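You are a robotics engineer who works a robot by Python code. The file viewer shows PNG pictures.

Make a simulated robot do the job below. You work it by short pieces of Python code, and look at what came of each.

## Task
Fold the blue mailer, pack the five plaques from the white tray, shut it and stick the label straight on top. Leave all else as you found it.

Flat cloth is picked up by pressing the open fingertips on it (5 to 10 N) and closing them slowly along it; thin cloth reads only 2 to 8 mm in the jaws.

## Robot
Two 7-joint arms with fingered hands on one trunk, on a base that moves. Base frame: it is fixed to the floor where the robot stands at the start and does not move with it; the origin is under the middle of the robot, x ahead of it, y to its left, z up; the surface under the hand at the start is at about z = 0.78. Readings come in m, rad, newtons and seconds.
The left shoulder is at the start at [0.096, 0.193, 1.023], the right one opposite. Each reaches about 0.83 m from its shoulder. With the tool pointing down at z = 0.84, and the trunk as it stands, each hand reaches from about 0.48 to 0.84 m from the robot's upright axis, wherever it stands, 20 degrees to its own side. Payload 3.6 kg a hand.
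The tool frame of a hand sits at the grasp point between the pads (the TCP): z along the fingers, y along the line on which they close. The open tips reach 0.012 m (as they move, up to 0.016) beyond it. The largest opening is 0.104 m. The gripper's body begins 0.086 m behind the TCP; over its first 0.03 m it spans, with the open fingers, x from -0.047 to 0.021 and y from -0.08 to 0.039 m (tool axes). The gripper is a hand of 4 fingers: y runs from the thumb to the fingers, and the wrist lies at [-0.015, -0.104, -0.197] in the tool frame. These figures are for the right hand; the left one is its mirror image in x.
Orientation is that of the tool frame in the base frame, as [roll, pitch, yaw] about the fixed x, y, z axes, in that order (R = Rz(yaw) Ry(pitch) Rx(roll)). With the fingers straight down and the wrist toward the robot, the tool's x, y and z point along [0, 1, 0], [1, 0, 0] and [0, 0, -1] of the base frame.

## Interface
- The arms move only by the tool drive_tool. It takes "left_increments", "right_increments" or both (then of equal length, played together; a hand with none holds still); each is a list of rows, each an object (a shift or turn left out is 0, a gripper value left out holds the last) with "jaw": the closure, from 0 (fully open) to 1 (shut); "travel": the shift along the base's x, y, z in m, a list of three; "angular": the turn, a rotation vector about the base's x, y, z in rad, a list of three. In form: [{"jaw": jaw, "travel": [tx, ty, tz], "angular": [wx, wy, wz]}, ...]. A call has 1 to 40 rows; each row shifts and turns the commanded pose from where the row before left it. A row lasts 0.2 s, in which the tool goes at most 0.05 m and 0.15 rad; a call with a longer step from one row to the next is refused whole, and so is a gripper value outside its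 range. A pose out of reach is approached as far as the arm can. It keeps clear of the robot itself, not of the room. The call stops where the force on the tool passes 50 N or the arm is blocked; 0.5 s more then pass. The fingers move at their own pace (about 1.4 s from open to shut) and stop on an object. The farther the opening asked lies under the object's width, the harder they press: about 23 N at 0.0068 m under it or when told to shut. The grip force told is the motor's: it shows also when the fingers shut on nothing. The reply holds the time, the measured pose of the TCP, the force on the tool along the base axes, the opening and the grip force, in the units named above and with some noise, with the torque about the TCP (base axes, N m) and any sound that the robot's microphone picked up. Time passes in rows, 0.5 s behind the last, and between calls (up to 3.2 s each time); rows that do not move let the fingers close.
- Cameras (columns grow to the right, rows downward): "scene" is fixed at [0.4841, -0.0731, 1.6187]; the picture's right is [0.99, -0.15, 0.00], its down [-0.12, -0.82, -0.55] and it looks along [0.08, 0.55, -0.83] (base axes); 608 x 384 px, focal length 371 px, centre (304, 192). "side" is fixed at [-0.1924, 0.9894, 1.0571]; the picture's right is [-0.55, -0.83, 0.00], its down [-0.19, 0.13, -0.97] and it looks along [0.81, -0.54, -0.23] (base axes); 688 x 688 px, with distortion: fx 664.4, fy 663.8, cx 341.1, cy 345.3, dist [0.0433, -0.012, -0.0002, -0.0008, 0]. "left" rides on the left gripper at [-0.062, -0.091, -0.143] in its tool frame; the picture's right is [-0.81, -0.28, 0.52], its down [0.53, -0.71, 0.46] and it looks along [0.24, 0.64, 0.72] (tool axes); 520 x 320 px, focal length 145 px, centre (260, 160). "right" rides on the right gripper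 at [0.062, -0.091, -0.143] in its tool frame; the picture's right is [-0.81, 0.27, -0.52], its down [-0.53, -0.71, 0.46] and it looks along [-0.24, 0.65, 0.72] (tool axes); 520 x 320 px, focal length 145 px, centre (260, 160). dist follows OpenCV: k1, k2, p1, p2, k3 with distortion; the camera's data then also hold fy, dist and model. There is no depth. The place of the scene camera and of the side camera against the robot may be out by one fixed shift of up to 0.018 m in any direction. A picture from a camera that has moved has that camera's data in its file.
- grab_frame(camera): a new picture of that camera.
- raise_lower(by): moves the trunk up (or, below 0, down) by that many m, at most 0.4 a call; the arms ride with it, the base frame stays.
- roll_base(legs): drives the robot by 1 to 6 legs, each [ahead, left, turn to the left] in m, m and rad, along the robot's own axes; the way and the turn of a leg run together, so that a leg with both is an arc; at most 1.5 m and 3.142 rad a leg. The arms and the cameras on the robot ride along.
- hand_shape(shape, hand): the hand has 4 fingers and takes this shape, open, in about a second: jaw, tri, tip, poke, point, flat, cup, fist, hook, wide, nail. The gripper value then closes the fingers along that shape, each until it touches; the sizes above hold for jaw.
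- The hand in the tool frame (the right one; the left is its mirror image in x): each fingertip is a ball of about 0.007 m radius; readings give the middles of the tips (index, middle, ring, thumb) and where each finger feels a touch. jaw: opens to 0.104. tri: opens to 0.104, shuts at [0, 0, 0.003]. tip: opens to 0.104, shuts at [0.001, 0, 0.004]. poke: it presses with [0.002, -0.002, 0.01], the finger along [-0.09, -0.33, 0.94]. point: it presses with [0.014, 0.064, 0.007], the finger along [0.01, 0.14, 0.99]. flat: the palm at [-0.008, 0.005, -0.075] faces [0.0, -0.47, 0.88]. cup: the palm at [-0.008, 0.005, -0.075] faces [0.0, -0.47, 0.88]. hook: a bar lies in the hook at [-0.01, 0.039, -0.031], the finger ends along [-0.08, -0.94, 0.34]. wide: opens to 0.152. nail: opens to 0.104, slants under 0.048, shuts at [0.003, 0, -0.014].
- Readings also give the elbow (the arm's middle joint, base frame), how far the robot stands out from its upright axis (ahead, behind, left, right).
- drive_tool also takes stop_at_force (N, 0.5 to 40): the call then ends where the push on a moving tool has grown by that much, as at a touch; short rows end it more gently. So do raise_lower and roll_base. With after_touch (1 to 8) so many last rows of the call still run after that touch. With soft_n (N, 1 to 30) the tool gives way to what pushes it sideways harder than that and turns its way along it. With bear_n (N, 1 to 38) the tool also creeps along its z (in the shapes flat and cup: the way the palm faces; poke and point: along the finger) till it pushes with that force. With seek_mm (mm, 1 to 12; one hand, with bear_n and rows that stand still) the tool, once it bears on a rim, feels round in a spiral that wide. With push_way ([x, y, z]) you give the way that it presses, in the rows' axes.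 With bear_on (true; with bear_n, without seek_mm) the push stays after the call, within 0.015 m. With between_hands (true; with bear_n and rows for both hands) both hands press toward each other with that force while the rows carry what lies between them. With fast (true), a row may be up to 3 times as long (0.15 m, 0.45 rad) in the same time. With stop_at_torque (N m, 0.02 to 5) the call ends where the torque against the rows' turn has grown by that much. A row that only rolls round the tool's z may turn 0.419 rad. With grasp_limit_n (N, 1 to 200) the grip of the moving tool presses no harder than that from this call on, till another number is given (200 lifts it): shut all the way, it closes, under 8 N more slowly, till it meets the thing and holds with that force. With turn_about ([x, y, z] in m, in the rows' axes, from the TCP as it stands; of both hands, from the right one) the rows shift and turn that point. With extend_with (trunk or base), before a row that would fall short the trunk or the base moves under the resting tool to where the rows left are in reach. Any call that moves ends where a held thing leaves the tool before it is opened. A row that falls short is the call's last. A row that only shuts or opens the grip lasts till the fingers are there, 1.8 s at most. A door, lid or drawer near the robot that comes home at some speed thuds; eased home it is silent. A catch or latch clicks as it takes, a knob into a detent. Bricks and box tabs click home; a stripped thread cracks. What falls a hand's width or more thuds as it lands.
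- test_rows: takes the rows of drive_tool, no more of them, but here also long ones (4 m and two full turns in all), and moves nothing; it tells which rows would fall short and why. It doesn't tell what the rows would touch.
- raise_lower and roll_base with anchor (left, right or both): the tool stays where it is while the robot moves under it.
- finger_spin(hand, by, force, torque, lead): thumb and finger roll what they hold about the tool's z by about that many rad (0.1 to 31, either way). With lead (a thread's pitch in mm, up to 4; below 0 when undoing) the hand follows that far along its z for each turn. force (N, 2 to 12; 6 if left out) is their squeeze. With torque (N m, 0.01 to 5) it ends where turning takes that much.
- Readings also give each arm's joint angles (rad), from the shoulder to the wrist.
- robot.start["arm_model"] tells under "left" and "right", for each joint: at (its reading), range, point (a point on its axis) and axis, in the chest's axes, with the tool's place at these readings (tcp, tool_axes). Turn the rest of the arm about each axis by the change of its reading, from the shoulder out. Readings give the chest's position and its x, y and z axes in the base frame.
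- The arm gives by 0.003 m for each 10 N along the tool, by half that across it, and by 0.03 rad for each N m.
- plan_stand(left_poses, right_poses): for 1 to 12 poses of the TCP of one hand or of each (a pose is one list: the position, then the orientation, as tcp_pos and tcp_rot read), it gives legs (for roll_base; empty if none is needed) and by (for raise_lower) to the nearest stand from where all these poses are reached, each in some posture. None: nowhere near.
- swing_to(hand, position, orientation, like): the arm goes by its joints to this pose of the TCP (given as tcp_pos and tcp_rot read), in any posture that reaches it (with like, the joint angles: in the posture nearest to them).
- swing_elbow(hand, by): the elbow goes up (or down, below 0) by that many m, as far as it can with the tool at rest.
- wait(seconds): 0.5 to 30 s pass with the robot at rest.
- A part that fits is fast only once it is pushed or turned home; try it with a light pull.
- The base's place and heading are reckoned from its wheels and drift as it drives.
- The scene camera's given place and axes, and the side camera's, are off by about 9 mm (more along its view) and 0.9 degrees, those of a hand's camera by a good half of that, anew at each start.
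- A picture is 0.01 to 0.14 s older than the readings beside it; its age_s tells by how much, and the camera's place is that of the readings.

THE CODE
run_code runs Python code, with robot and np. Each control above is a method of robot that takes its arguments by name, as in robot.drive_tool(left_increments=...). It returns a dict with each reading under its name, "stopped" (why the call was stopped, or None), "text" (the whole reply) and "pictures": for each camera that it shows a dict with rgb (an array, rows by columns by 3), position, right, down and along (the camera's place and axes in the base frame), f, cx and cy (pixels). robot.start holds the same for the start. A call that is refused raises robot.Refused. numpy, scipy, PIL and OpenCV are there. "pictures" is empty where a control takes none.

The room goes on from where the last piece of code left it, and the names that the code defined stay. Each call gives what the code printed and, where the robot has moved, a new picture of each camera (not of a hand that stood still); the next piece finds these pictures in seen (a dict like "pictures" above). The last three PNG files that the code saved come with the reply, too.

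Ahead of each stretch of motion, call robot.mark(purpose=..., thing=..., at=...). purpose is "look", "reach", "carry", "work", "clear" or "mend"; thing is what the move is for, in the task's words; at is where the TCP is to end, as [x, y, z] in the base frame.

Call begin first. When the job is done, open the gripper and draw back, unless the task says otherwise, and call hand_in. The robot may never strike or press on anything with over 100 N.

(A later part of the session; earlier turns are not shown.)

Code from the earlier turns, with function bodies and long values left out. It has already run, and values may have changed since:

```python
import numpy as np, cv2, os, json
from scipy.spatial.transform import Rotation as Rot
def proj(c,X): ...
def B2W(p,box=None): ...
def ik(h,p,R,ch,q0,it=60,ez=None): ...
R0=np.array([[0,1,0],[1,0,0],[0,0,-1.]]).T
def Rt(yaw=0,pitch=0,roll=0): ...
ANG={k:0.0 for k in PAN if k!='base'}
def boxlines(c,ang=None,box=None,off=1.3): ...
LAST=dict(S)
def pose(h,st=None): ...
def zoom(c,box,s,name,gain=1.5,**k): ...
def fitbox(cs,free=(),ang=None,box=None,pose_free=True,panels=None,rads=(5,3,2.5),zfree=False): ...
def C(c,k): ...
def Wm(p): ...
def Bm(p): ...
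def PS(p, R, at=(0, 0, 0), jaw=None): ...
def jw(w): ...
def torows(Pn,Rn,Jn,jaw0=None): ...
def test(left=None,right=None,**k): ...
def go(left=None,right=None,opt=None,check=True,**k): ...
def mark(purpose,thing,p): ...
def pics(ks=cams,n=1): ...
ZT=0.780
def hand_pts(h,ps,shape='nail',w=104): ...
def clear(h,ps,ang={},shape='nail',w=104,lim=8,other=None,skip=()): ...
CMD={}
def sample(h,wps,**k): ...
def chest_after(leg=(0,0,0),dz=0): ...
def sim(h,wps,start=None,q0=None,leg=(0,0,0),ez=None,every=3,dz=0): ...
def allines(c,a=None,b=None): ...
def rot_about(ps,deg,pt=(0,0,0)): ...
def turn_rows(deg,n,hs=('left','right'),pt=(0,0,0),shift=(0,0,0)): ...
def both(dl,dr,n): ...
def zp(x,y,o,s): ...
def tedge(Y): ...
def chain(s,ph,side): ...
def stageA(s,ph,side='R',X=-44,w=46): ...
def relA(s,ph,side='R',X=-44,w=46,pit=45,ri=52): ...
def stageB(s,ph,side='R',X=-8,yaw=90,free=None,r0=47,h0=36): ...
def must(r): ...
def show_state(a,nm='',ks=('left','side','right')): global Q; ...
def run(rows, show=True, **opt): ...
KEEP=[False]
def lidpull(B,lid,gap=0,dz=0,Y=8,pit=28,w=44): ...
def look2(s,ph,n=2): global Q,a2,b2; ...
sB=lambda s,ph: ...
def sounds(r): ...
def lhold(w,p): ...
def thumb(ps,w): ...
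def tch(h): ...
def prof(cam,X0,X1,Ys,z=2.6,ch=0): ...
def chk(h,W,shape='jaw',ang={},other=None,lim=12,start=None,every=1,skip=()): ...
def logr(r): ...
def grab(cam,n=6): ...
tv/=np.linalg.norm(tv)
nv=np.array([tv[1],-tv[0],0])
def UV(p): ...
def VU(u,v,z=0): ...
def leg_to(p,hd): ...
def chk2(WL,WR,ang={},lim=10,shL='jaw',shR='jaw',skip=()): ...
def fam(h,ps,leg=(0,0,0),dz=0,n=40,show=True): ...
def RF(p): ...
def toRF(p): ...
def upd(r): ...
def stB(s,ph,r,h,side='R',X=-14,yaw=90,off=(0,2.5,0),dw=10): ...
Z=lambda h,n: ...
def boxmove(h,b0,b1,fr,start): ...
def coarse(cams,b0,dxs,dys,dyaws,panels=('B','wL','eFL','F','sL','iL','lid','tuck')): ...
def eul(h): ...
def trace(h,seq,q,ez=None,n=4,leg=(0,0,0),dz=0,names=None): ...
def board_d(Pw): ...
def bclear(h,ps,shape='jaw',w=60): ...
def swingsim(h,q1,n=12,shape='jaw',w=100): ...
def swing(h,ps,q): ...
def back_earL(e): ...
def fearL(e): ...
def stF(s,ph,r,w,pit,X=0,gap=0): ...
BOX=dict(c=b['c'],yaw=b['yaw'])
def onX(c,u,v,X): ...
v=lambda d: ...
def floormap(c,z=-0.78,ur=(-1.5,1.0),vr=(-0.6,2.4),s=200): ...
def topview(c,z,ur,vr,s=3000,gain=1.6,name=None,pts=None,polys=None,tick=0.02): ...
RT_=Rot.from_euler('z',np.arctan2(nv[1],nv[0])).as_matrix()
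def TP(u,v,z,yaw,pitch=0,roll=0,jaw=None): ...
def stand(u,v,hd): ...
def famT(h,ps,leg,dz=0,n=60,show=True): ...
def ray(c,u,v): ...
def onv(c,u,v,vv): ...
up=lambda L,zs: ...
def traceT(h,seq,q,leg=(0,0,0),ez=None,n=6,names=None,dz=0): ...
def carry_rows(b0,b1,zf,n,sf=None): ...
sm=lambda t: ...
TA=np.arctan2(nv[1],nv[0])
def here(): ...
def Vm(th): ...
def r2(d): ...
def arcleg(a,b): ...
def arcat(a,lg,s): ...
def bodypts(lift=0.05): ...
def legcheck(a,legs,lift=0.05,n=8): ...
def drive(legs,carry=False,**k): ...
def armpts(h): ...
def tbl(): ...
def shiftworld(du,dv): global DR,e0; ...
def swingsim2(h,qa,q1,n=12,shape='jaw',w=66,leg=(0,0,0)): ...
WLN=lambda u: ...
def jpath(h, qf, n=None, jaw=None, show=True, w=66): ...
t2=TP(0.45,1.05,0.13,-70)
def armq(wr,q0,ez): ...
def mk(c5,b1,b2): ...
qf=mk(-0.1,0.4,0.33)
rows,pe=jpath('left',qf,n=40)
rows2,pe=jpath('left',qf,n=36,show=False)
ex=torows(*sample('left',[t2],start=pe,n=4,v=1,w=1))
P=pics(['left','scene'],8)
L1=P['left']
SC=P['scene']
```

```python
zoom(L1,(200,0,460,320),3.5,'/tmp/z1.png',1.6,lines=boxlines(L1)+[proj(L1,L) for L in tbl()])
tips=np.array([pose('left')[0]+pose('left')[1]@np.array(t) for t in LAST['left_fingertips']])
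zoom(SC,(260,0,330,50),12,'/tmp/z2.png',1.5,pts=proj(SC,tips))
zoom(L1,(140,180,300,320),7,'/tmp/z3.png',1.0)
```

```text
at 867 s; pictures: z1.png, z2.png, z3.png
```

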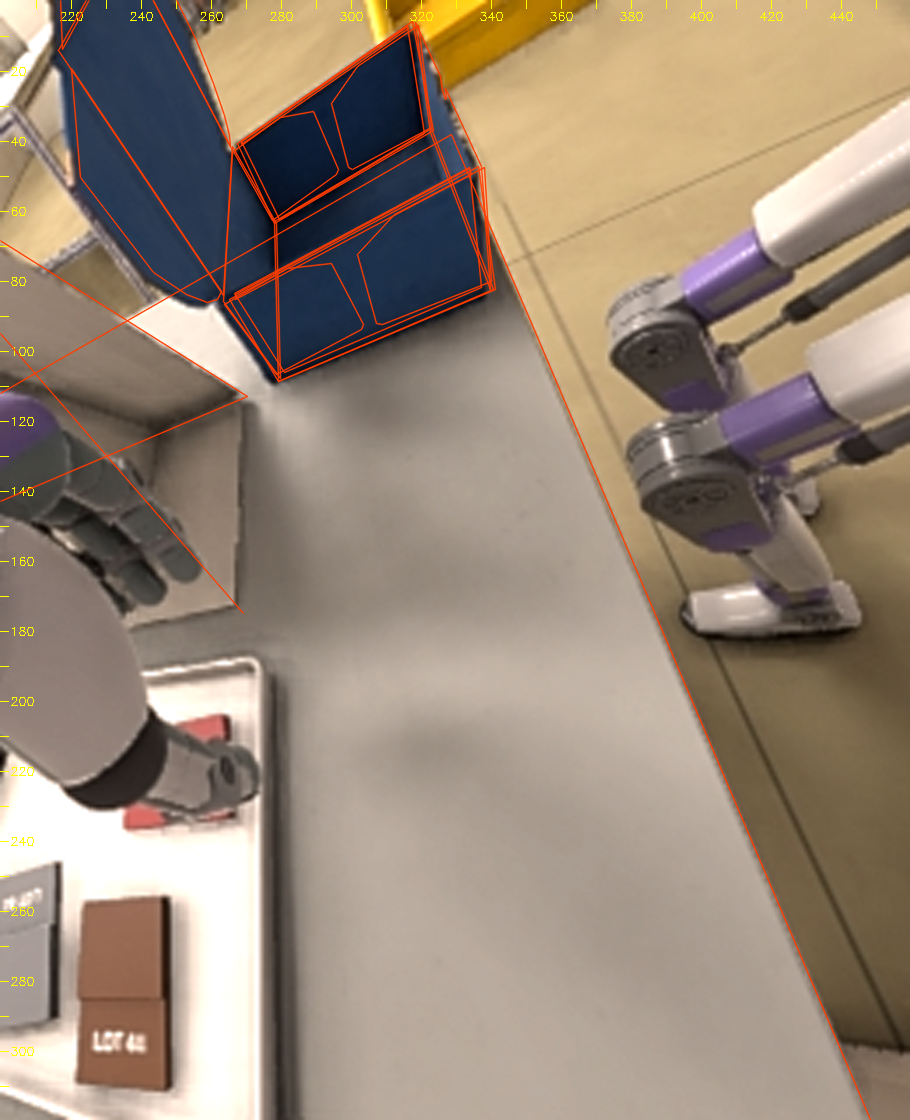

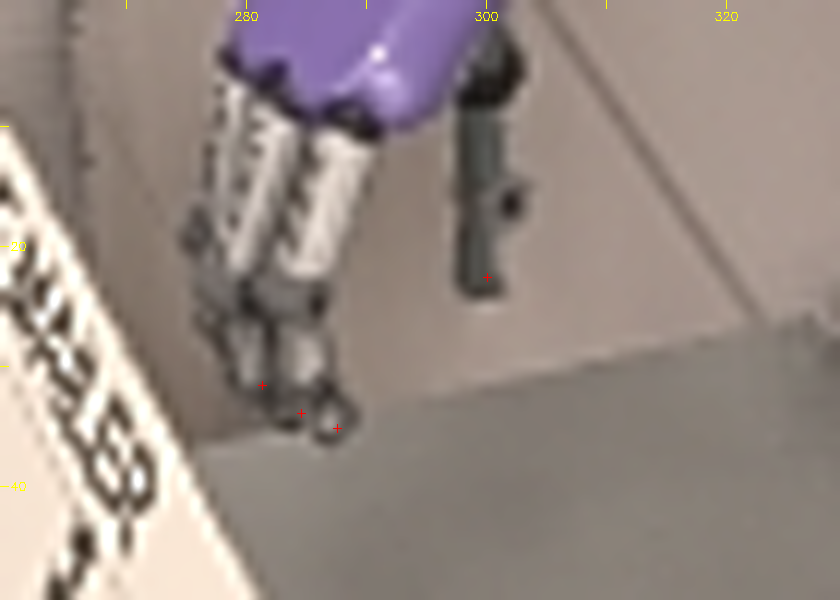

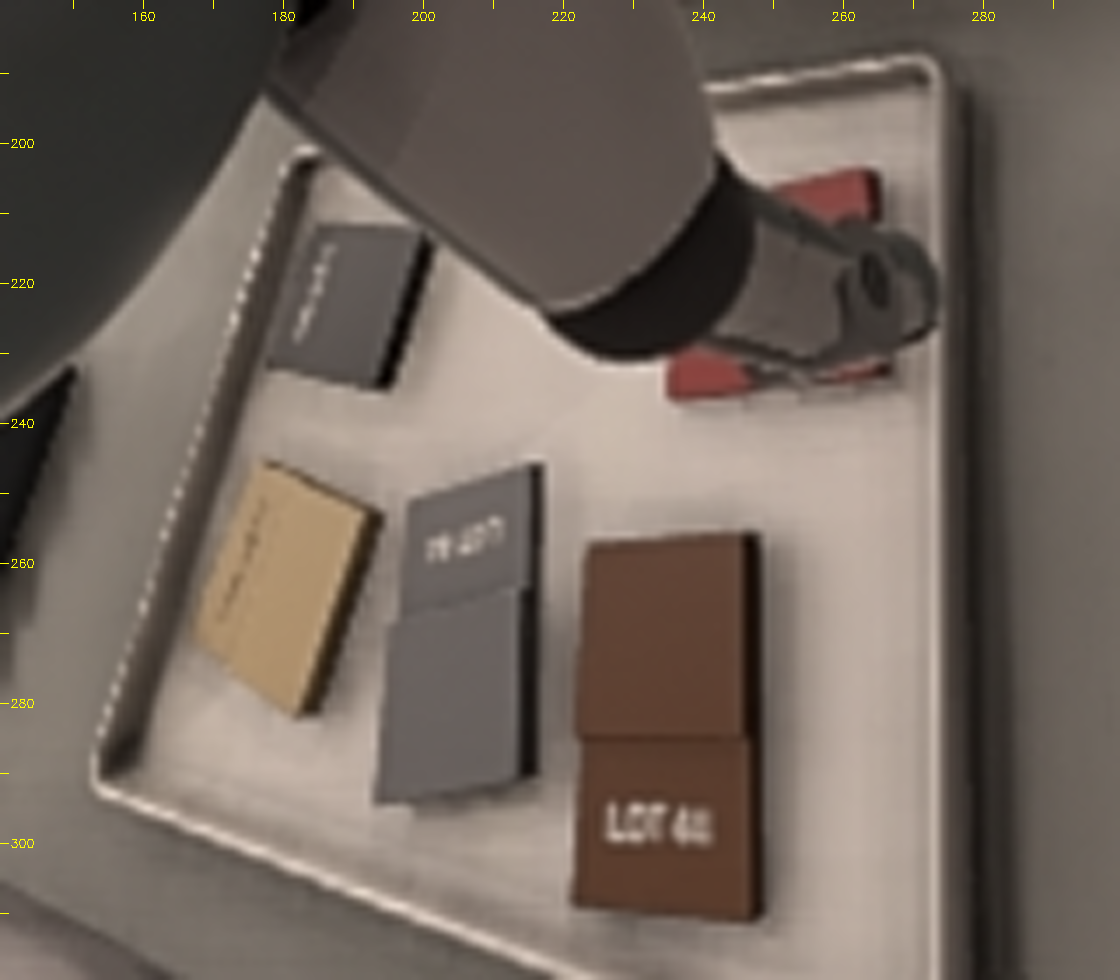

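```python
def chkT(h,W,w=None):
    Pn,Rn,Jn=sample(h,W);bd=999;um=0;bo=[]
    for p,R,j in zip(Pn,Rn,Jn):
        ps=(p,R.as_matrix());ww=w or 104*(1-j);Pq,Rr,N=hand_pts(h,ps,'jaw',ww);Wq=B2W(Pq/1000+[0,0,ZT]);bd=min(bd,(board_d(Wq)-Rr).min());um=max(um,(UV(Wq)[:,0]+Rr/1000).max())
        o=clear(h,ps,{},'jaw',ww,lim=9);o=[x for x in o if 'table' not in x and 'base' not in x]
        if o:bo.append((Bm(p).round().tolist(),o))
    q=np.array(LAST[h+'_joint angles']);ch=chest_after();em=0;fb=999
    for p,R in zip(Pn,Rn):
        q,e,pts=ik(h,p,R.as_matrix(),ch,q);a=pts[5]-pts[1];a/=np.linalg.norm(a);c=pts[1]+a*((pts[3]-pts[1])@a);rr=np.linalg.norm(pts[3]-c)
        em=max(em,UV(c)[0]+rr*np.sqrt(1-(a@nv)**2));fb=min(fb,board_d(np.array([pts[3]+(pts[5]-pts[3])*s for s in np.linspace(0,0.7,8)])).min()-68)
    print('board %.0f forearm-board %.0f hand umax %.3f elbow umax %.3f'%(bd,fb,um,em),bo)
def stT(h='left'):
    p,R=pose(h);print(h,UV(p).round(4),Rot.from_matrix(RT_.T@R@R0.T).as_euler('ZYX',degrees=True).round(1),'q',LAST[h+'_joint angles'],'elb',UV(LAST[h+'_elbow']).round(3),'w',LAST[h+'_gripper_width'],'ff',LAST[h+'_finger_force'],'F',np.round(LAST.get(h+'_mean force',LAST[h+'_force']),2))
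    print('  tips',[UV(p+R@np.array(t)).round(4).tolist() for t in LAST[h+'_fingertips']],'touch',[None if t is None else UV(p+R@np.array(t)).round(4).tolist() for t in LAST.get(h+'_touch') or []])
g=TP(0.503,0.915,0.048,-175,jaw=jw(60))
W=[TP(0.50,0.94,0.085,-169,jaw=jw(60)),g];chkT('left',W)
mark('reach','red plaque',g)
r=must(go(left=W));stT()
L2=C(grab('left',8),'left')
zoom(L2,(120,140,340,320),5,'/tmp/z1.png',1.3)
topview(L2,0.007,(0.42,0.68),(0.65,0.99),s=3400,gain=1.3,name='/tmp/z2.png');
```

```text
board 50 forearm-board 155 hand umax 0.654 elbow umax 0.572 []
4 rows: ['every row is in reach']
t 867.9 stopped: None
   left [130.5 403.6  49.7] F [-0.9  0.3 -0.6] w 0.0605 ff 0.0 touch [] 
   right [  76.  -297.5  140. ] F [ 1.3 -0.3 -0.2] w 0.0354 ff 0.0 touch [] 
left [0.5006 0.9145 0.0497] [-174.9   -0.     0.2] q [1.524, 1.44, -0.766, 1.206, 2.096, -1.644, -1.525] elb [0.552 1.19  0.222] w 0.0605 ff 0.0 F [ 0.1  0.9 -0.6]
  tips [[0.4629, 0.918, 0.0457], [0.4632, 0.8998, 0.0455], [0.4646, 0.8831, 0.0499], [0.538, 0.9181, 0.0467]] touch []
at 868 s; pictures: scene, left, side, z1.png, z2.png
```

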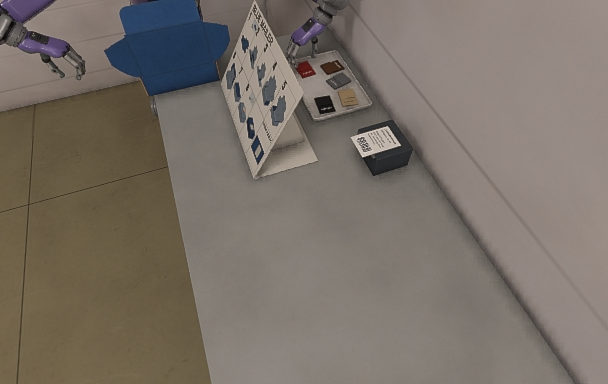

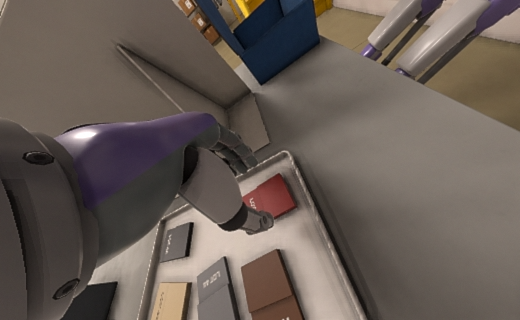

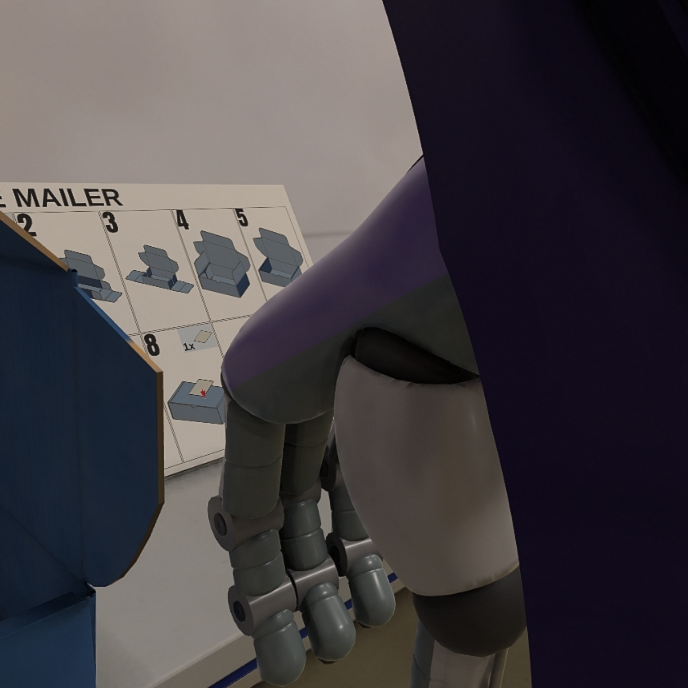

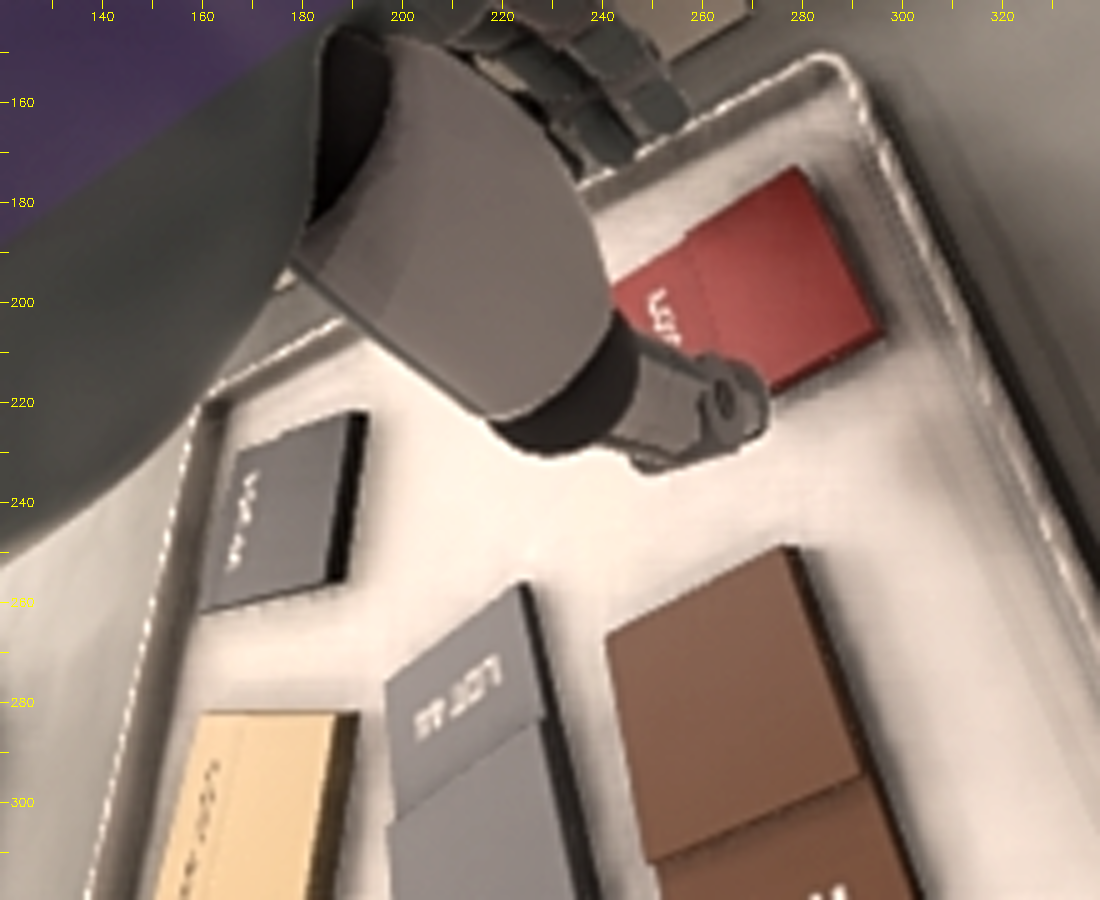

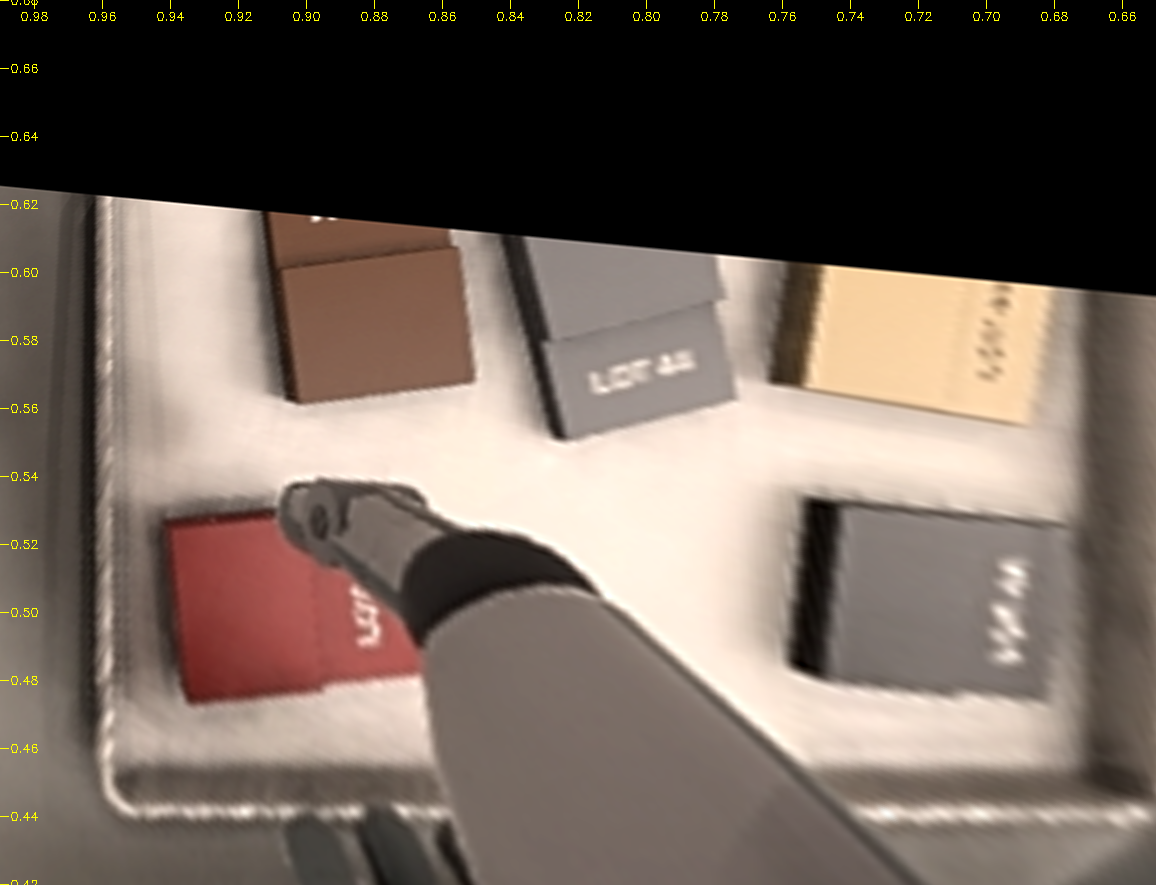

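```python
a1=lambda x,y:(140+x/7-0.5,180+y/7-0.5);a2=lambda x,y:(120+x/5-0.5,140+y/5-0.5)
def tri2(obs):
    A=np.zeros((3,3));b=np.zeros(3)
    for c,uv in obs:
        d=ray(c,*uv);M=np.eye(3)-np.outer(d,d);A+=M;b+=M@c['position']
    p=np.linalg.solve(A,b);return p,[np.round(proj(c,p)[0]-uv,1).tolist() for c,uv in obs]
for nm,p1,p2 in[('br thick -v',(588,543),(607,635)),('br thick +v',(745,533),(785,547)),('br step -v',(576,736),(649,862)),('br step +v',(745,738),(861,773)),('grey thin -v',(408,502),(385,686)),('grey thin +v',(531,465),(520,583)),('grey step-v',(388,625),(388,826)),('black top +v+u',(377,388),(326,584)),('black base +v+u',(391,388),(345,581)),('tan top +v-u',(370,510),(335,713)),('tan base',(384,517),(360,712)),('tan thin -u',(264,460),(201,712)),('red top +v-u',(866,170),(793,166)),('rim corner',(928,60),(826,57))]:
    p,e=tri2([(L1,a1(*p1)),(L2,a2(*p2))]);print(nm,UV(p).round(4),e)
```

```text
br thick -v [0.5674 0.8545 0.0127] [[0.4, 0.4], [-0.8, -0.4]]
br thick +v [0.5617 0.9048 0.0122] [[0.3, 0.5], [-0.7, -0.6]]
br step -v [0.6053 0.863  0.0171] [[0.2, 0.4], [-0.5, -0.6]]
br step +v [0.5995 0.9103 0.0143] [[0.1, 0.4], [-0.4, -0.6]]
grey thin -v [0.5628 0.7674 0.0031] [[0.5, 0.1], [-0.7, 0.1]]
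grey thin +v [0.5505 0.8254 0.0097] [[0.5, 0.3], [-0.8, -0.2]]
grey step-v [0.5917 0.7836 0.0136] [[0.5, 0.1], [-0.9, 0.1]]
black top +v+u [0.531  0.7377 0.0032] [[0.2, -0.0], [-0.4, 0.1]]
black base +v+u [ 0.5307  0.739  -0.0021] [[0.5, 0.0], [-0.7, 0.1]]
tan top +v-u [0.5657 0.752  0.0059] [[-0.0, 0.0], [0.0, -0.0]]
tan base [0.5671 0.7601 0.0051] [[0.5, 0.0], [-0.7, 0.2]]
tan thin -u [0.5547 0.6921 0.009 ] [[-0.2, 0.1], [0.4, -0.2]]
red top +v-u [0.4753 0.9348 0.0112] [[0.2, 0.2], [-0.3, -0.1]]
rim corner [0.4475 0.9552 0.013 ] [[0.5, 0.4], [-0.7, -0.3]]
at 868 s; pictures: none, as the robot has not moved
```

```python
def stepT(h,d,n=1,tail=0,**opt):
    v=((d[0]*nv+d[1]*tv+np.array([0,0,d[2]]))/1000/n).tolist()
    return run({h+'_increments':[dict(travel=v) for i in range(n)]+[dict(travel=[0,0,0])]*tail},show=False,**opt)
print(UV(pose('left')[0]).round(4),UV(CMD['left'][0]).round(4))
g=TP(0.504,0.9167,0.021,-174,jaw=jw(60))
mark('reach','red plaque',TP(0.504,0.9167,0.014,-174))
r=must(go(left=[g],v=0.012));stT()
r=stepT('left',[0,0,-11],5,stop_at_force=2.5);print(r['stopped']);stT()
```

```text
[0.5006 0.9145 0.0497] [0.503 0.915 0.048]
3 rows: ['every row is in reach']
t 868.9 stopped: None
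   left [128.4 406.9  24.2] F [-0.3 -0.9 -0.3] w 0.0605 ff 0.0 touch [] 
   right [  76.2 -297.3  139.9] F [-0.9  0.5  0. ] w 0.0354 ff 0.1 touch [] 
left [0.5039 0.9166 0.0242] [-174.1   -0.     0.1] q [1.449, 1.459, -0.789, 1.216, 2.135, -1.564, -1.569] elb [0.552 1.198 0.225] w 0.0605 ff 0.0 F [-0.9  0.1 -0.3]
  tips [[0.4662, 0.9195, 0.0202], [0.4668, 0.9014, 0.02], [0.4684, 0.8847, 0.0244], [0.5413, 0.9207, 0.0212]] touch []
  >> ["stopped in row 5 (left hand): the force on the tool changed by as much as was asked; the commanded pose now lies on the row's line, as far along as the tool got"]
stopped in row 5 (left hand): the force on the tool changed by as much as was asked; the commanded pose now lies on the row's line, as far along as the tool got
left [0.5045 0.9177 0.0163] [-174.1   -0.1    0.1] q [1.431, 1.456, -0.792, 1.213, 2.14, -1.548, -1.583] elb [0.552 1.197 0.222] w 0.0601 ff 0.0 F [0.  0.5 1.5]
  tips [[0.4668, 0.9206, 0.0124], [0.4687, 0.9029, 0.0125], [0.4691, 0.8858, 0.0165], [0.5419, 0.9218, 0.0132]] touch [None, [0.4682, 0.9065, 0.0043], None, None]
at 870 s; pictures: scene, left, side
```

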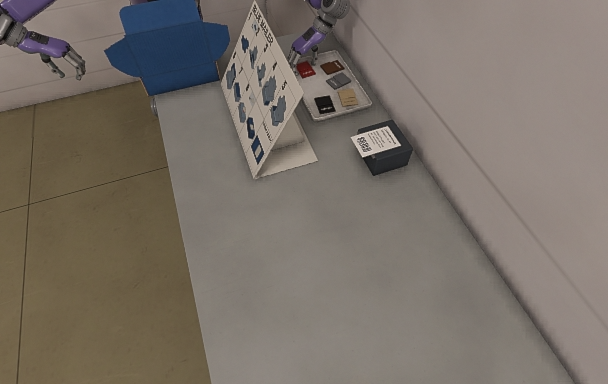

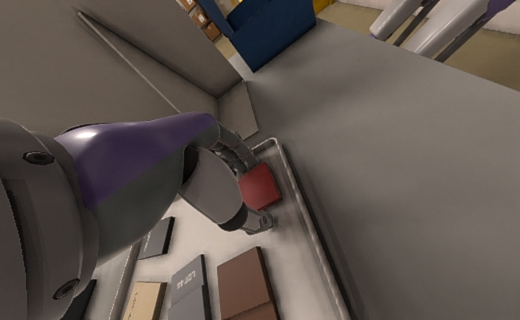

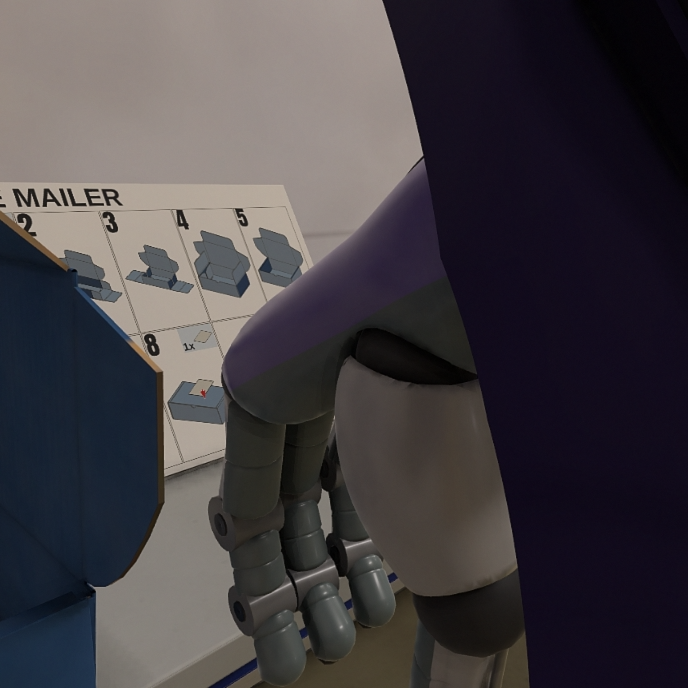

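```python
mark('reach','red plaque',pose('left'))
r=run({'left_increments':[dict(travel=[0,0,-0.0008]),dict(jaw=jw(30))]},grasp_limit_n=8,show=False);stT()
KEEP[0]=True
mark('carry','red plaque',Wm([0,-40,15]))
r=stepT('left',[0,0,24],3);print(r['stopped']);stT()
L3=C(grab('left',4),'left');zoom(L3,(190,130,330,260),7,'/tmp/z1.png',1.5)
```

```text
left [0.5046 0.9177 0.016 ] [-174.1   -0.1    0.1] q [1.428, 1.457, -0.794, 1.218, 2.142, -1.543, -1.581] elb [0.55  1.198 0.225] w 0.0479 ff 7.9 F [0.  0.9 1.7]
  tips [[0.473, 0.9207, 0.0123], [0.4749, 0.9036, 0.0124], [0.4807, 0.8867, 0.0165], [0.5364, 0.9209, 0.0127]] touch [[0.4781, 0.9207, 0.0123], [0.4782, 0.9061, 0.0083], [0.4822, 0.8869, 0.0103], [0.5295, 0.9207, 0.0134]]
None
left [0.5029 0.9191 0.0394] [-174.    -0.     0.1] q [1.461, 1.468, -0.763, 1.232, 2.129, -1.59, -1.539] elb [0.552 1.2   0.228] w 0.0468 ff 7.8 F [ 0.5  0.2 -0.8]
  tips [[0.4722, 0.9219, 0.0348], [0.4741, 0.9046, 0.0356], [0.4808, 0.889, 0.0386], [0.5351, 0.9214, 0.0369]] touch [[0.4777, 0.9233, 0.0354], [0.4784, 0.9057, 0.0352], [0.4816, 0.8859, 0.031], [0.5294, 0.9211, 0.0361]]
at 873 s; pictures: scene, left, side, z1.png
```

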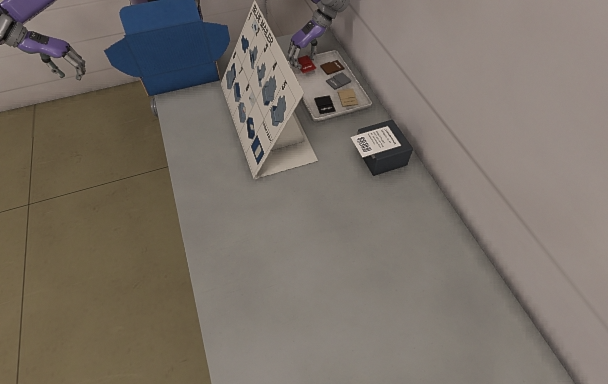

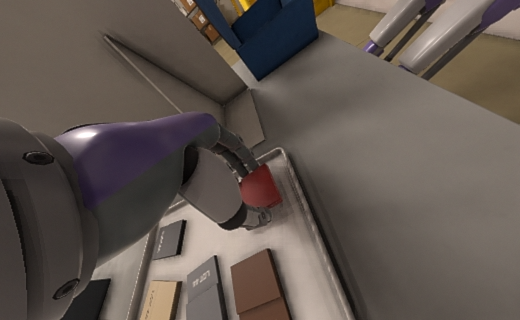

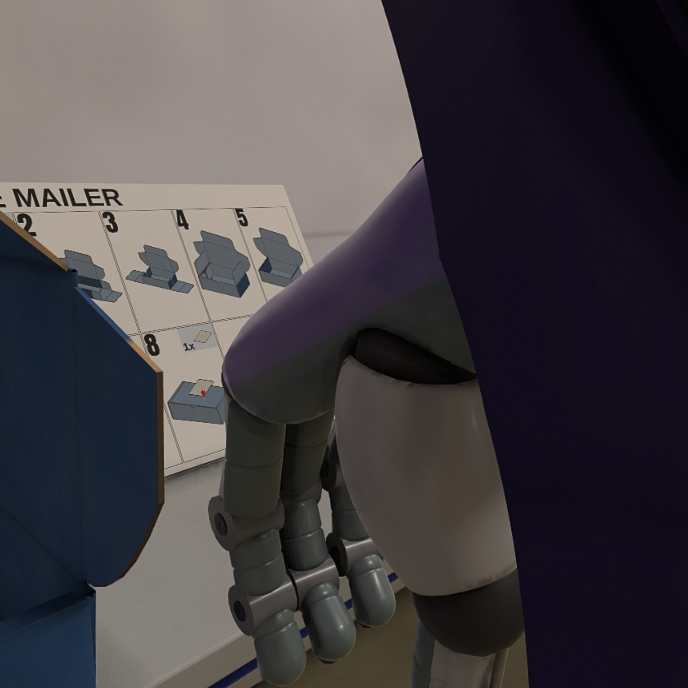

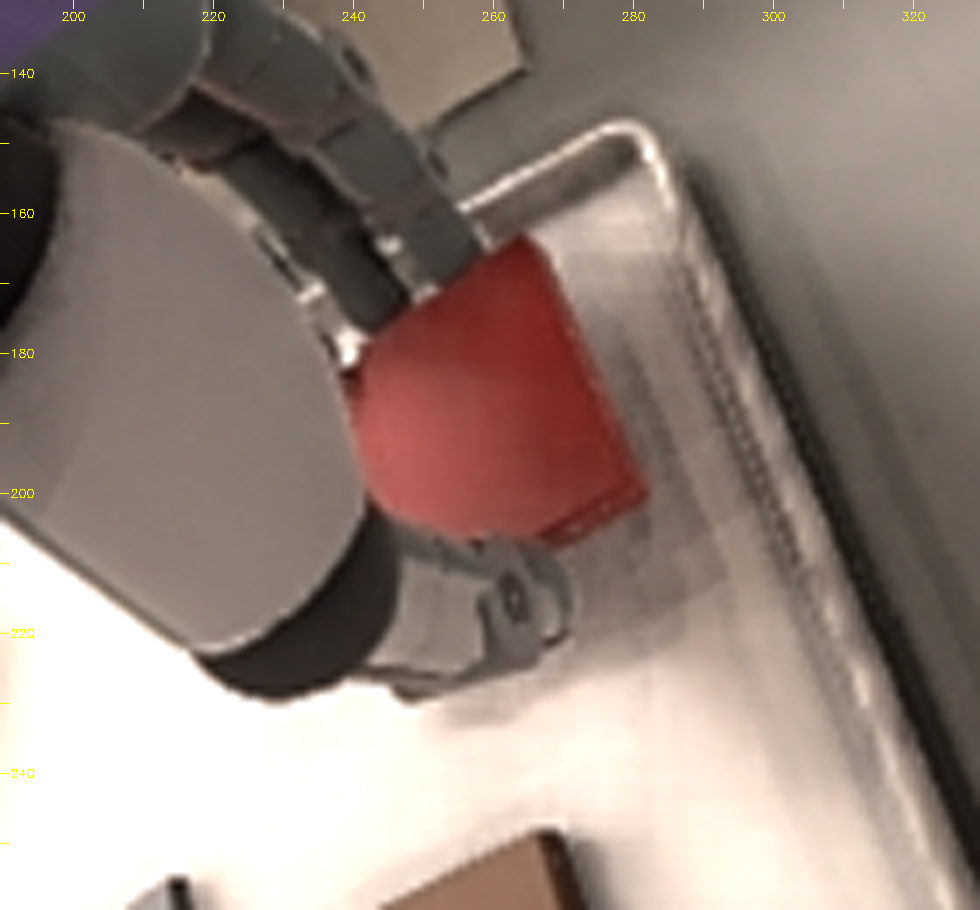

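```python
P=pics(['right','side','scene'],3)
for cs in([L1,L2,L3],[P['right']],[P['side'],P['scene']]):a,b=fitbox(cs,free=('lid','tuck','wL','wR'));print('   box shift',Bm(b['c']+[0,0,ZT]).round(1))
a,b=fitbox([L1,L2,L3,P['right']],free=('lid','tuck','wL','wR'));BOX.update(b);ANG.update({k:a[k] for k in('lid','tuck','wL','wR')})
def into(Y,X=-12,z=22,yaw=-88):
    return [PS([-14,205,116],Rt(-84)),PS([-20,110,110],Rt(-80)),PS([-20,Y+(25 if Y<0 else 12),100],Rt(-74)),PS([X-6,Y+2,62],Rt(-78)),PS([X,Y,z],Rt(yaw))]
W=[TP(0.502,0.96,0.075,-172),TP(0.475,1.03,0.105,-170),TP(0.41,1.058,0.115,-170)]+into(-40)
chkT('left',W,w=48);print(test(left=W));q=sim('left',W,every=2)
```

```text
fit n [130, 96, 93] rms 1.58 dxy,yaw,z [22.02 -0.28 -1.11  0.  ] {'lid': np.float64(4.4), 'tuck': np.float64(46.0), 'wL': np.float64(8.3), 'wR': np.float64(-0.2)}
   box shift [ 4.5 21.5  0. ]
fit n [159] rms 1.12 dxy,yaw,z [-10.42  -4.53  -0.38   0.  ] {'lid': np.float64(1.9), 'tuck': np.float64(50.3), 'wL': np.float64(2.2), 'wR': np.float64(2.3)}
   box shift [  2.4 -11.1   0. ]
fit n [13, 86] rms 0.65 dxy,yaw,z [ 1.2  -3.42  0.23 -0.  ] {'lid': np.float64(3.8), 'tuck': np.float64(48.8), 'wL': np.float64(-4.4), 'wR': np.float64(0.1)}
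   box shift [ 3.6  0.5 -0. ]
fit n [151, 88, 84, 97] rms 1.68 dxy,yaw,z [17.48 -0.67 -2.05 -0.  ] {'lid': np.float64(1.4), 'tuck': np.float64(49.2), 'wL': np.float64(12.1), 'wR': np.float64(-10.6)}
board 53 forearm-board 50 hand umax 0.656 elbow umax 0.572 []
22 rows: ['every row is in reach']
True
   0 [109. 395.  39.] q [ 1.47  1.46 -0.76  1.22  2.12 -1.6  -1.54] err 0.0 dq 0.01 elb [-172.  433.  227.] d 0.526
   2 [ 78. 393.  68.] q [ 1.42  1.63 -0.78  1.38  2.25 -1.53 -1.5 ] err 0.0 dq 0.09 elb [-209.  443.  260.] d 0.500
   4 [ 33. 382.  91.] q [ 1.41  1.85 -0.87  1.59  2.42 -1.42 -1.51] err 0.0 dq 0.12 elb [-258.  443.  308.] d 0.462
   6 [ -8. 352. 108.] q [ 1.46  2.03 -0.95  1.82  2.5  -1.32 -1.48] err 0.0 dq 0.11 elb [-301.  433.  339.] d 0.414
   8 [-28. 292. 115.] q [ 1.47  2.1  -0.92  2.07  2.51 -1.19 -1.35] err 0.0 dq 0.12 elb [-320.  426.  353.] d 0.357
  10 [-17. 227. 116.] q [ 1.39  1.99 -0.74  2.19  2.44 -1.13 -1.16] err 0.0 dq 0.11 elb [-285.  434.  341.] d 0.328
  12 [-16. 161. 114.] q [ 1.26  1.85 -0.51  2.33  2.29 -1.04 -0.84] err 0.0 dq 0.18 elb [-248.  439.  322.] d 0.292
  14 [-20.  96. 109.] q [ 1.11  1.35 -0.13  2.45  1.89 -1.32 -0.26] err 0.0 dq 0.39 elb [-168.  428.  197.] d 0.259
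  16 [-21.  28. 106.] q [ 1.49  1.03 -0.5   2.48  1.64 -1.47  0.09] err 6.9 dq 0.15 elb [-87. 372. 154.] d 0.250
  17 [-21.   0. 103.] q [ 1.58  0.92 -0.61  2.48  1.55 -1.49  0.21] err 7.7 dq 0.12 elb [-60. 347. 148.] d 0.250
  18 [-20. -20.  97.] q [ 1.61  0.85 -0.68  2.48  1.47 -1.5   0.27] err 4.9 dq 0.08 elb [-46. 329. 143.] d 0.250
  20 [-16. -39.  51.] q [ 1.5   0.82 -0.78  2.45  1.35 -1.42  0.13] err 0.0 dq 0.10 elb [-54. 321. 116.] d 0.259
  22 [-12. -40.  22.] q [ 1.44  0.82 -0.82  2.38  1.36 -1.37 -0.09] err 0.0 dq 0.10 elb [-63. 323. 104.] d 0.279
at 873 s; pictures: scene, side
```

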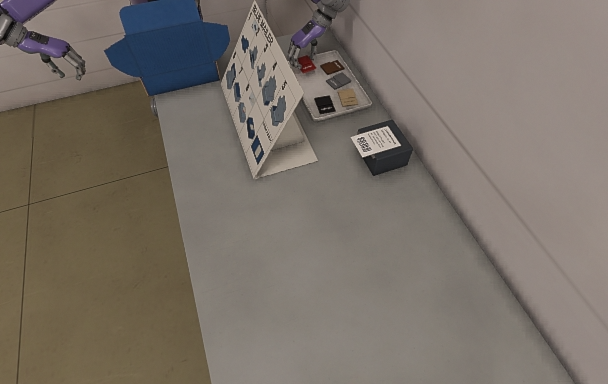

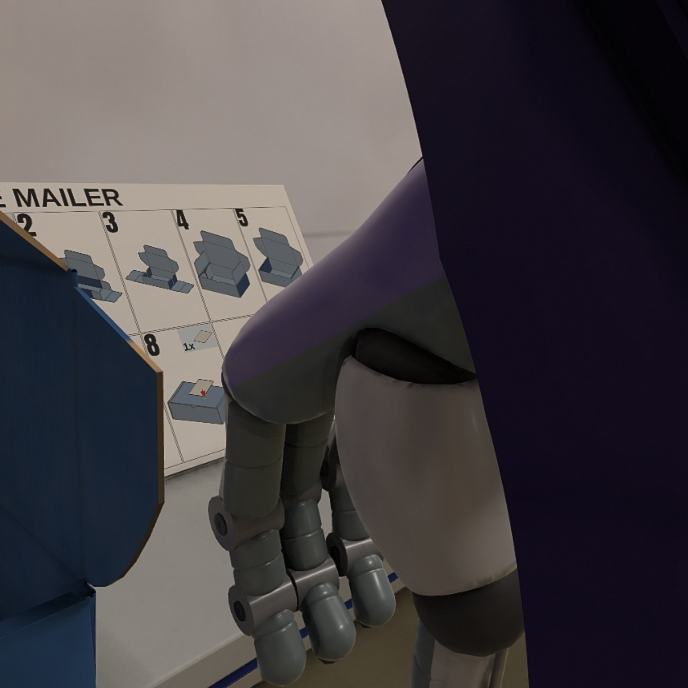

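```python
BOX.update(c=VU(0.0975,1.0415)*[1,1,0],yaw=TA-np.pi/2);ANG.update(lid=3,tuck=48,wL=0,wR=0)
def into(Y,X=-12,z=22,yaw=-88):
    return [PS([-12,205,116],Rt(-88)),PS([-22,115,110],Rt(-85)),PS([-27,Y+(30 if Y<0 else 12),102],Rt(-82)),PS([X-12,Y+2,62],Rt(-82)),PS([X,Y,z],Rt(yaw))]
W=[TP(0.502,0.96,0.075,-172),TP(0.475,1.03,0.105,-172),TP(0.41,1.055,0.115,-174)]+into(-40)
chk('left',W,lim=20);print(test(left=W));q=sim('left',W,every=3)
```

```text
16 [-26.  44. 107.] ['wrist-tuck 19']
   17 [-27.  14. 105.] ['wrist-tuck 13']
   18 [-27.  -9. 102.] ['wrist-tuck 14']
   19 [-27. -28.  86.] ['wrist-tuck 15']
   20 [-24. -38.  62.] ['wrist-tuck 16']
   21 [-18. -39.  42.] ['wrist-tuck 15']
   22 [-12. -40.  22.] ['th-base 10', 'f-base 9', 'f-table 12']
22 rows: ['every row is in reach']
True
   0 [124. 407.  39.] q [ 1.47  1.46 -0.76  1.22  2.12 -1.6  -1.54] err 0.0 dq 0.01 elb [-156.  455.  227.] d 0.526
   3 [ 72. 403.  80.] q [ 1.4   1.73 -0.81  1.47  2.33 -1.49 -1.51] err 0.0 dq 0.10 elb [-214.  469.  282.] d 0.484
   6 [  6. 368. 108.] q [ 1.45  2.01 -0.94  1.81  2.49 -1.35 -1.5 ] err 0.0 dq 0.10 elb [-280.  461.  336.] d 0.417
   9 [-15. 275. 116.] q [ 1.45  2.04 -0.84  2.13  2.48 -1.19 -1.29] err 0.0 dq 0.09 elb [-286.  458.  345.] d 0.342
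  12 [-15. 176. 115.] q [ 1.28  1.83 -0.51  2.33  2.29 -1.08 -0.86] err 0.0 dq 0.18 elb [-228.  465.  315.] d 0.291
  15 [-25.  77. 108.] q [ 1.36  1.17 -0.35  2.48  1.79 -1.42 -0.12] err 0.0 dq 0.21 elb [-108.  422.  168.] d 0.250
  16 [-26.  44. 107.] q [ 1.49  1.02 -0.49  2.48  1.69 -1.47  0.02] err 4.0 dq 0.15 elb [-71. 389. 152.] d 0.250
  17 [-27.  14. 105.] q [ 1.57  0.9  -0.59  2.48  1.59 -1.51  0.13] err 3.2 dq 0.12 elb [-44. 360. 144.] d 0.250
  18 [-27.  -9. 102.] q [ 1.61  0.81 -0.66  2.48  1.51 -1.53  0.21] err 0.0 dq 0.09 elb [-28. 337. 138.] d 0.251
  21 [-18. -39.  42.] q [ 1.49  0.75 -0.81  2.42  1.31 -1.44  0.09] err 0.0 dq 0.11 elb [-35. 321. 103.] d 0.269
  22 [-12. -40.  22.] q [ 1.45  0.75 -0.83  2.37  1.3  -1.4  -0.02] err 0.0 dq 0.11 elb [-42. 323.  95.] d 0.281
at 873 s; pictures: scene, side
```

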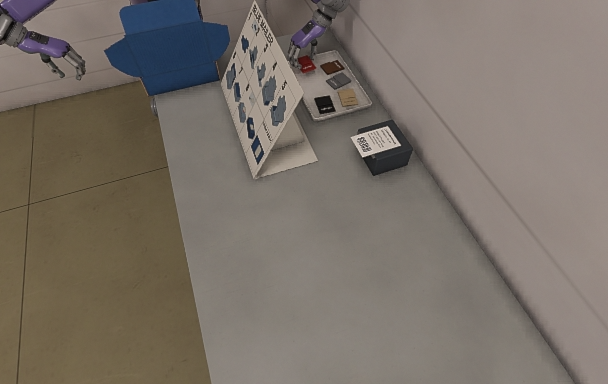

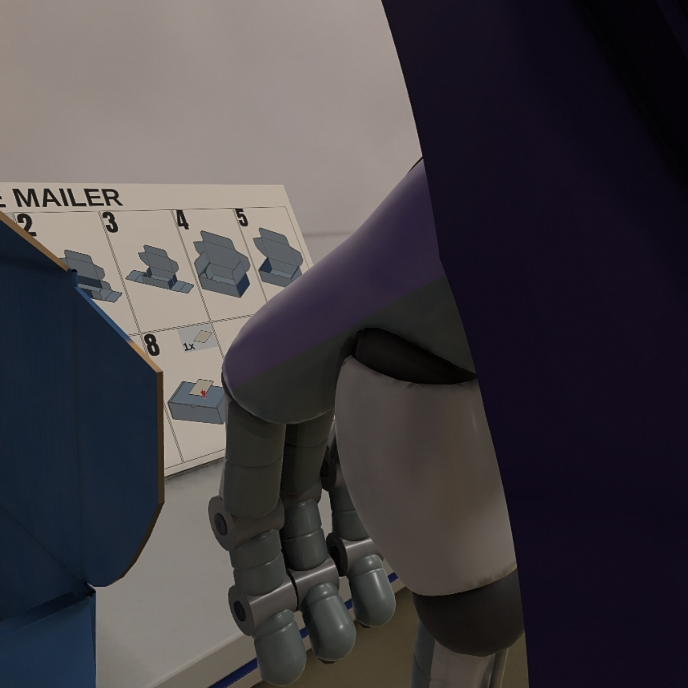

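```python
def into(Y,X=-14,z=22,yaw=-86):
    if Y<0:return [PS([-14,205,124],Rt(-88)),PS([-22,110,132],Rt(-85)),PS([-29,20,130],Rt(-81)),PS([-34,Y+4,106],Rt(-80)),PS([-31,Y,60],Rt(-81)),PS([X,Y,z],Rt(yaw))]
    return [PS([-14,205,124],Rt(-88)),PS([-20,105,126],Rt(-86)),PS([-22,Y+5,102],Rt(-85)),PS([-20,Y,62],Rt(-85)),PS([X,Y,z],Rt(yaw))]
W0=[TP(0.502,0.96,0.075,-172),TP(0.475,1.03,0.108,-172),TP(0.41,1.055,0.12,-174)]
for Y in(42,-42):
    W=W0+into(Y);chk('left',W,lim=26);print(test(left=W));q=sim('left',W,every=50)
```

```text
16 [-22.  53. 109.] ['flange-tuck 23', 'wrist-tuck 17']
   17 [-21.  44.  90.] ['wrist-tuck 16']
   18 [-20.  42.  63.] ['wrist-tuck 24']
   20 [-14.  42.  22.] ['th-base 10', 'f-base 9', 'th-tL 22', 'th-iL 22', 'f-table 12']
20 rows: ['every row is in reach']
True
   0 [124. 407.  39.] q [ 1.47  1.46 -0.76  1.22  2.12 -1.6  -1.54] err 0.0 dq 0.01 elb [-156.  455.  227.] d 0.526
  20 [-14.  42.  22.] q [ 1.23  1.06 -0.58  2.45  1.47 -1.3  -0.19] err 0.0 dq 0.05 elb [-105.  401.  122.] d 0.259
   16 [-27.  48. 131.] ['flange-tuck 23']
   17 [-29.  18. 130.] ['flange-tuck 24', 'wrist-tuck 20']
   18 [-33. -15. 122.] ['wrist-tuck 21']
   19 [-34. -37. 108.] ['wrist-tuck 23']
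   20 [-33. -41.  87.] ['wrist-tuck 24']
   21 [-31. -42.  60.] ['wrist-tuck 25']
   22 [-24. -42.  40.] ['wrist-tuck 23', 'f-tR 26', 'f-iR 26']
   23 [-14. -42.  22.] ['th-base 10', 'f-base 9', 'wrist-tuck 25', 'f-tR 25', 'f-iR 25', 'f-table 12']
23 rows: ['every row is in reach']
True
   0 [124. 407.  39.] q [ 1.47  1.46 -0.76  1.22  2.12 -1.6  -1.54] err 0.0 dq 0.01 elb [-156.  455.  227.] d 0.526
  23 [-14. -42.  22.] q [ 1.49  0.78 -0.89  2.39  1.27 -1.36  0.05] err 0.0 dq 0.11 elb [-39. 327. 105.] d 0.276
at 873 s; pictures: scene, side
```

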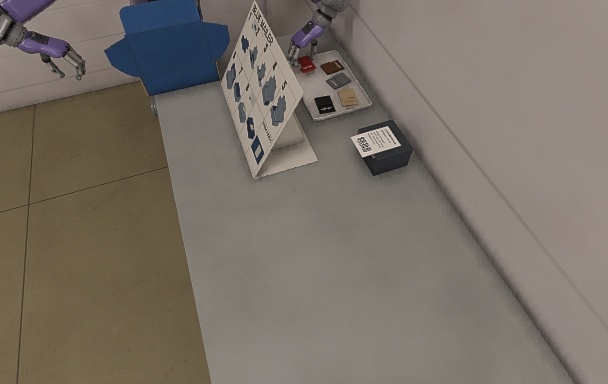

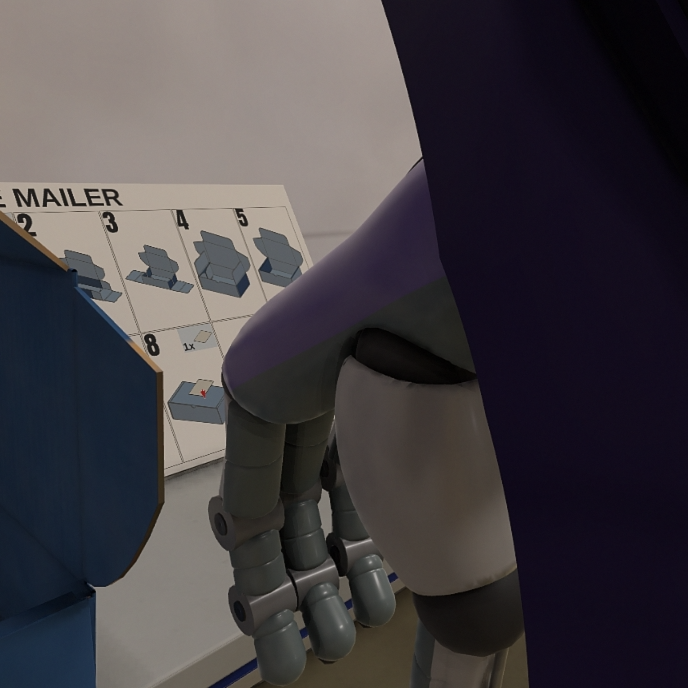

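```python
mark('carry','red plaque',W[-1])
r=must(go(left=W[:-2]));stT();print(Bm(LAST['left_elbow']).round())
```

```text
20 rows: ['every row is in reach']
t 877.2 stopped: None
   left [-33.4 -38.9 103.6] F [-0.2  0.5 -0.7] w 0.0448 ff 8.1 touch [0, 1, 2, 3] 
   right [  72.7 -297.7  140. ] F [ 0.1  0.5 -0.3] w 0.0354 ff 0.1 touch [] 
left [0.0586 1.0749 0.1036] [-169.9   -0.     0.1] q [1.719, 0.724, -0.794, 2.478, 1.433, -1.52, 0.358] elb [0.406 1.048 0.148] w 0.0448 ff 8.1 F [ 0.5  0.3 -0.7]
  tips [[0.0278, 1.0756, 0.099], [0.0309, 1.0584, 0.0998], [0.0388, 1.0434, 0.1031], [0.0905, 1.0803, 0.1]] touch [[0.033, 1.0766, 0.0999], [0.0354, 1.0608, 0.0996], [0.0405, 1.04, 0.0952], [0.0855, 1.0796, 0.1005]]
[ -6. 309. 148.]
at 877 s; pictures: scene, left, side
```

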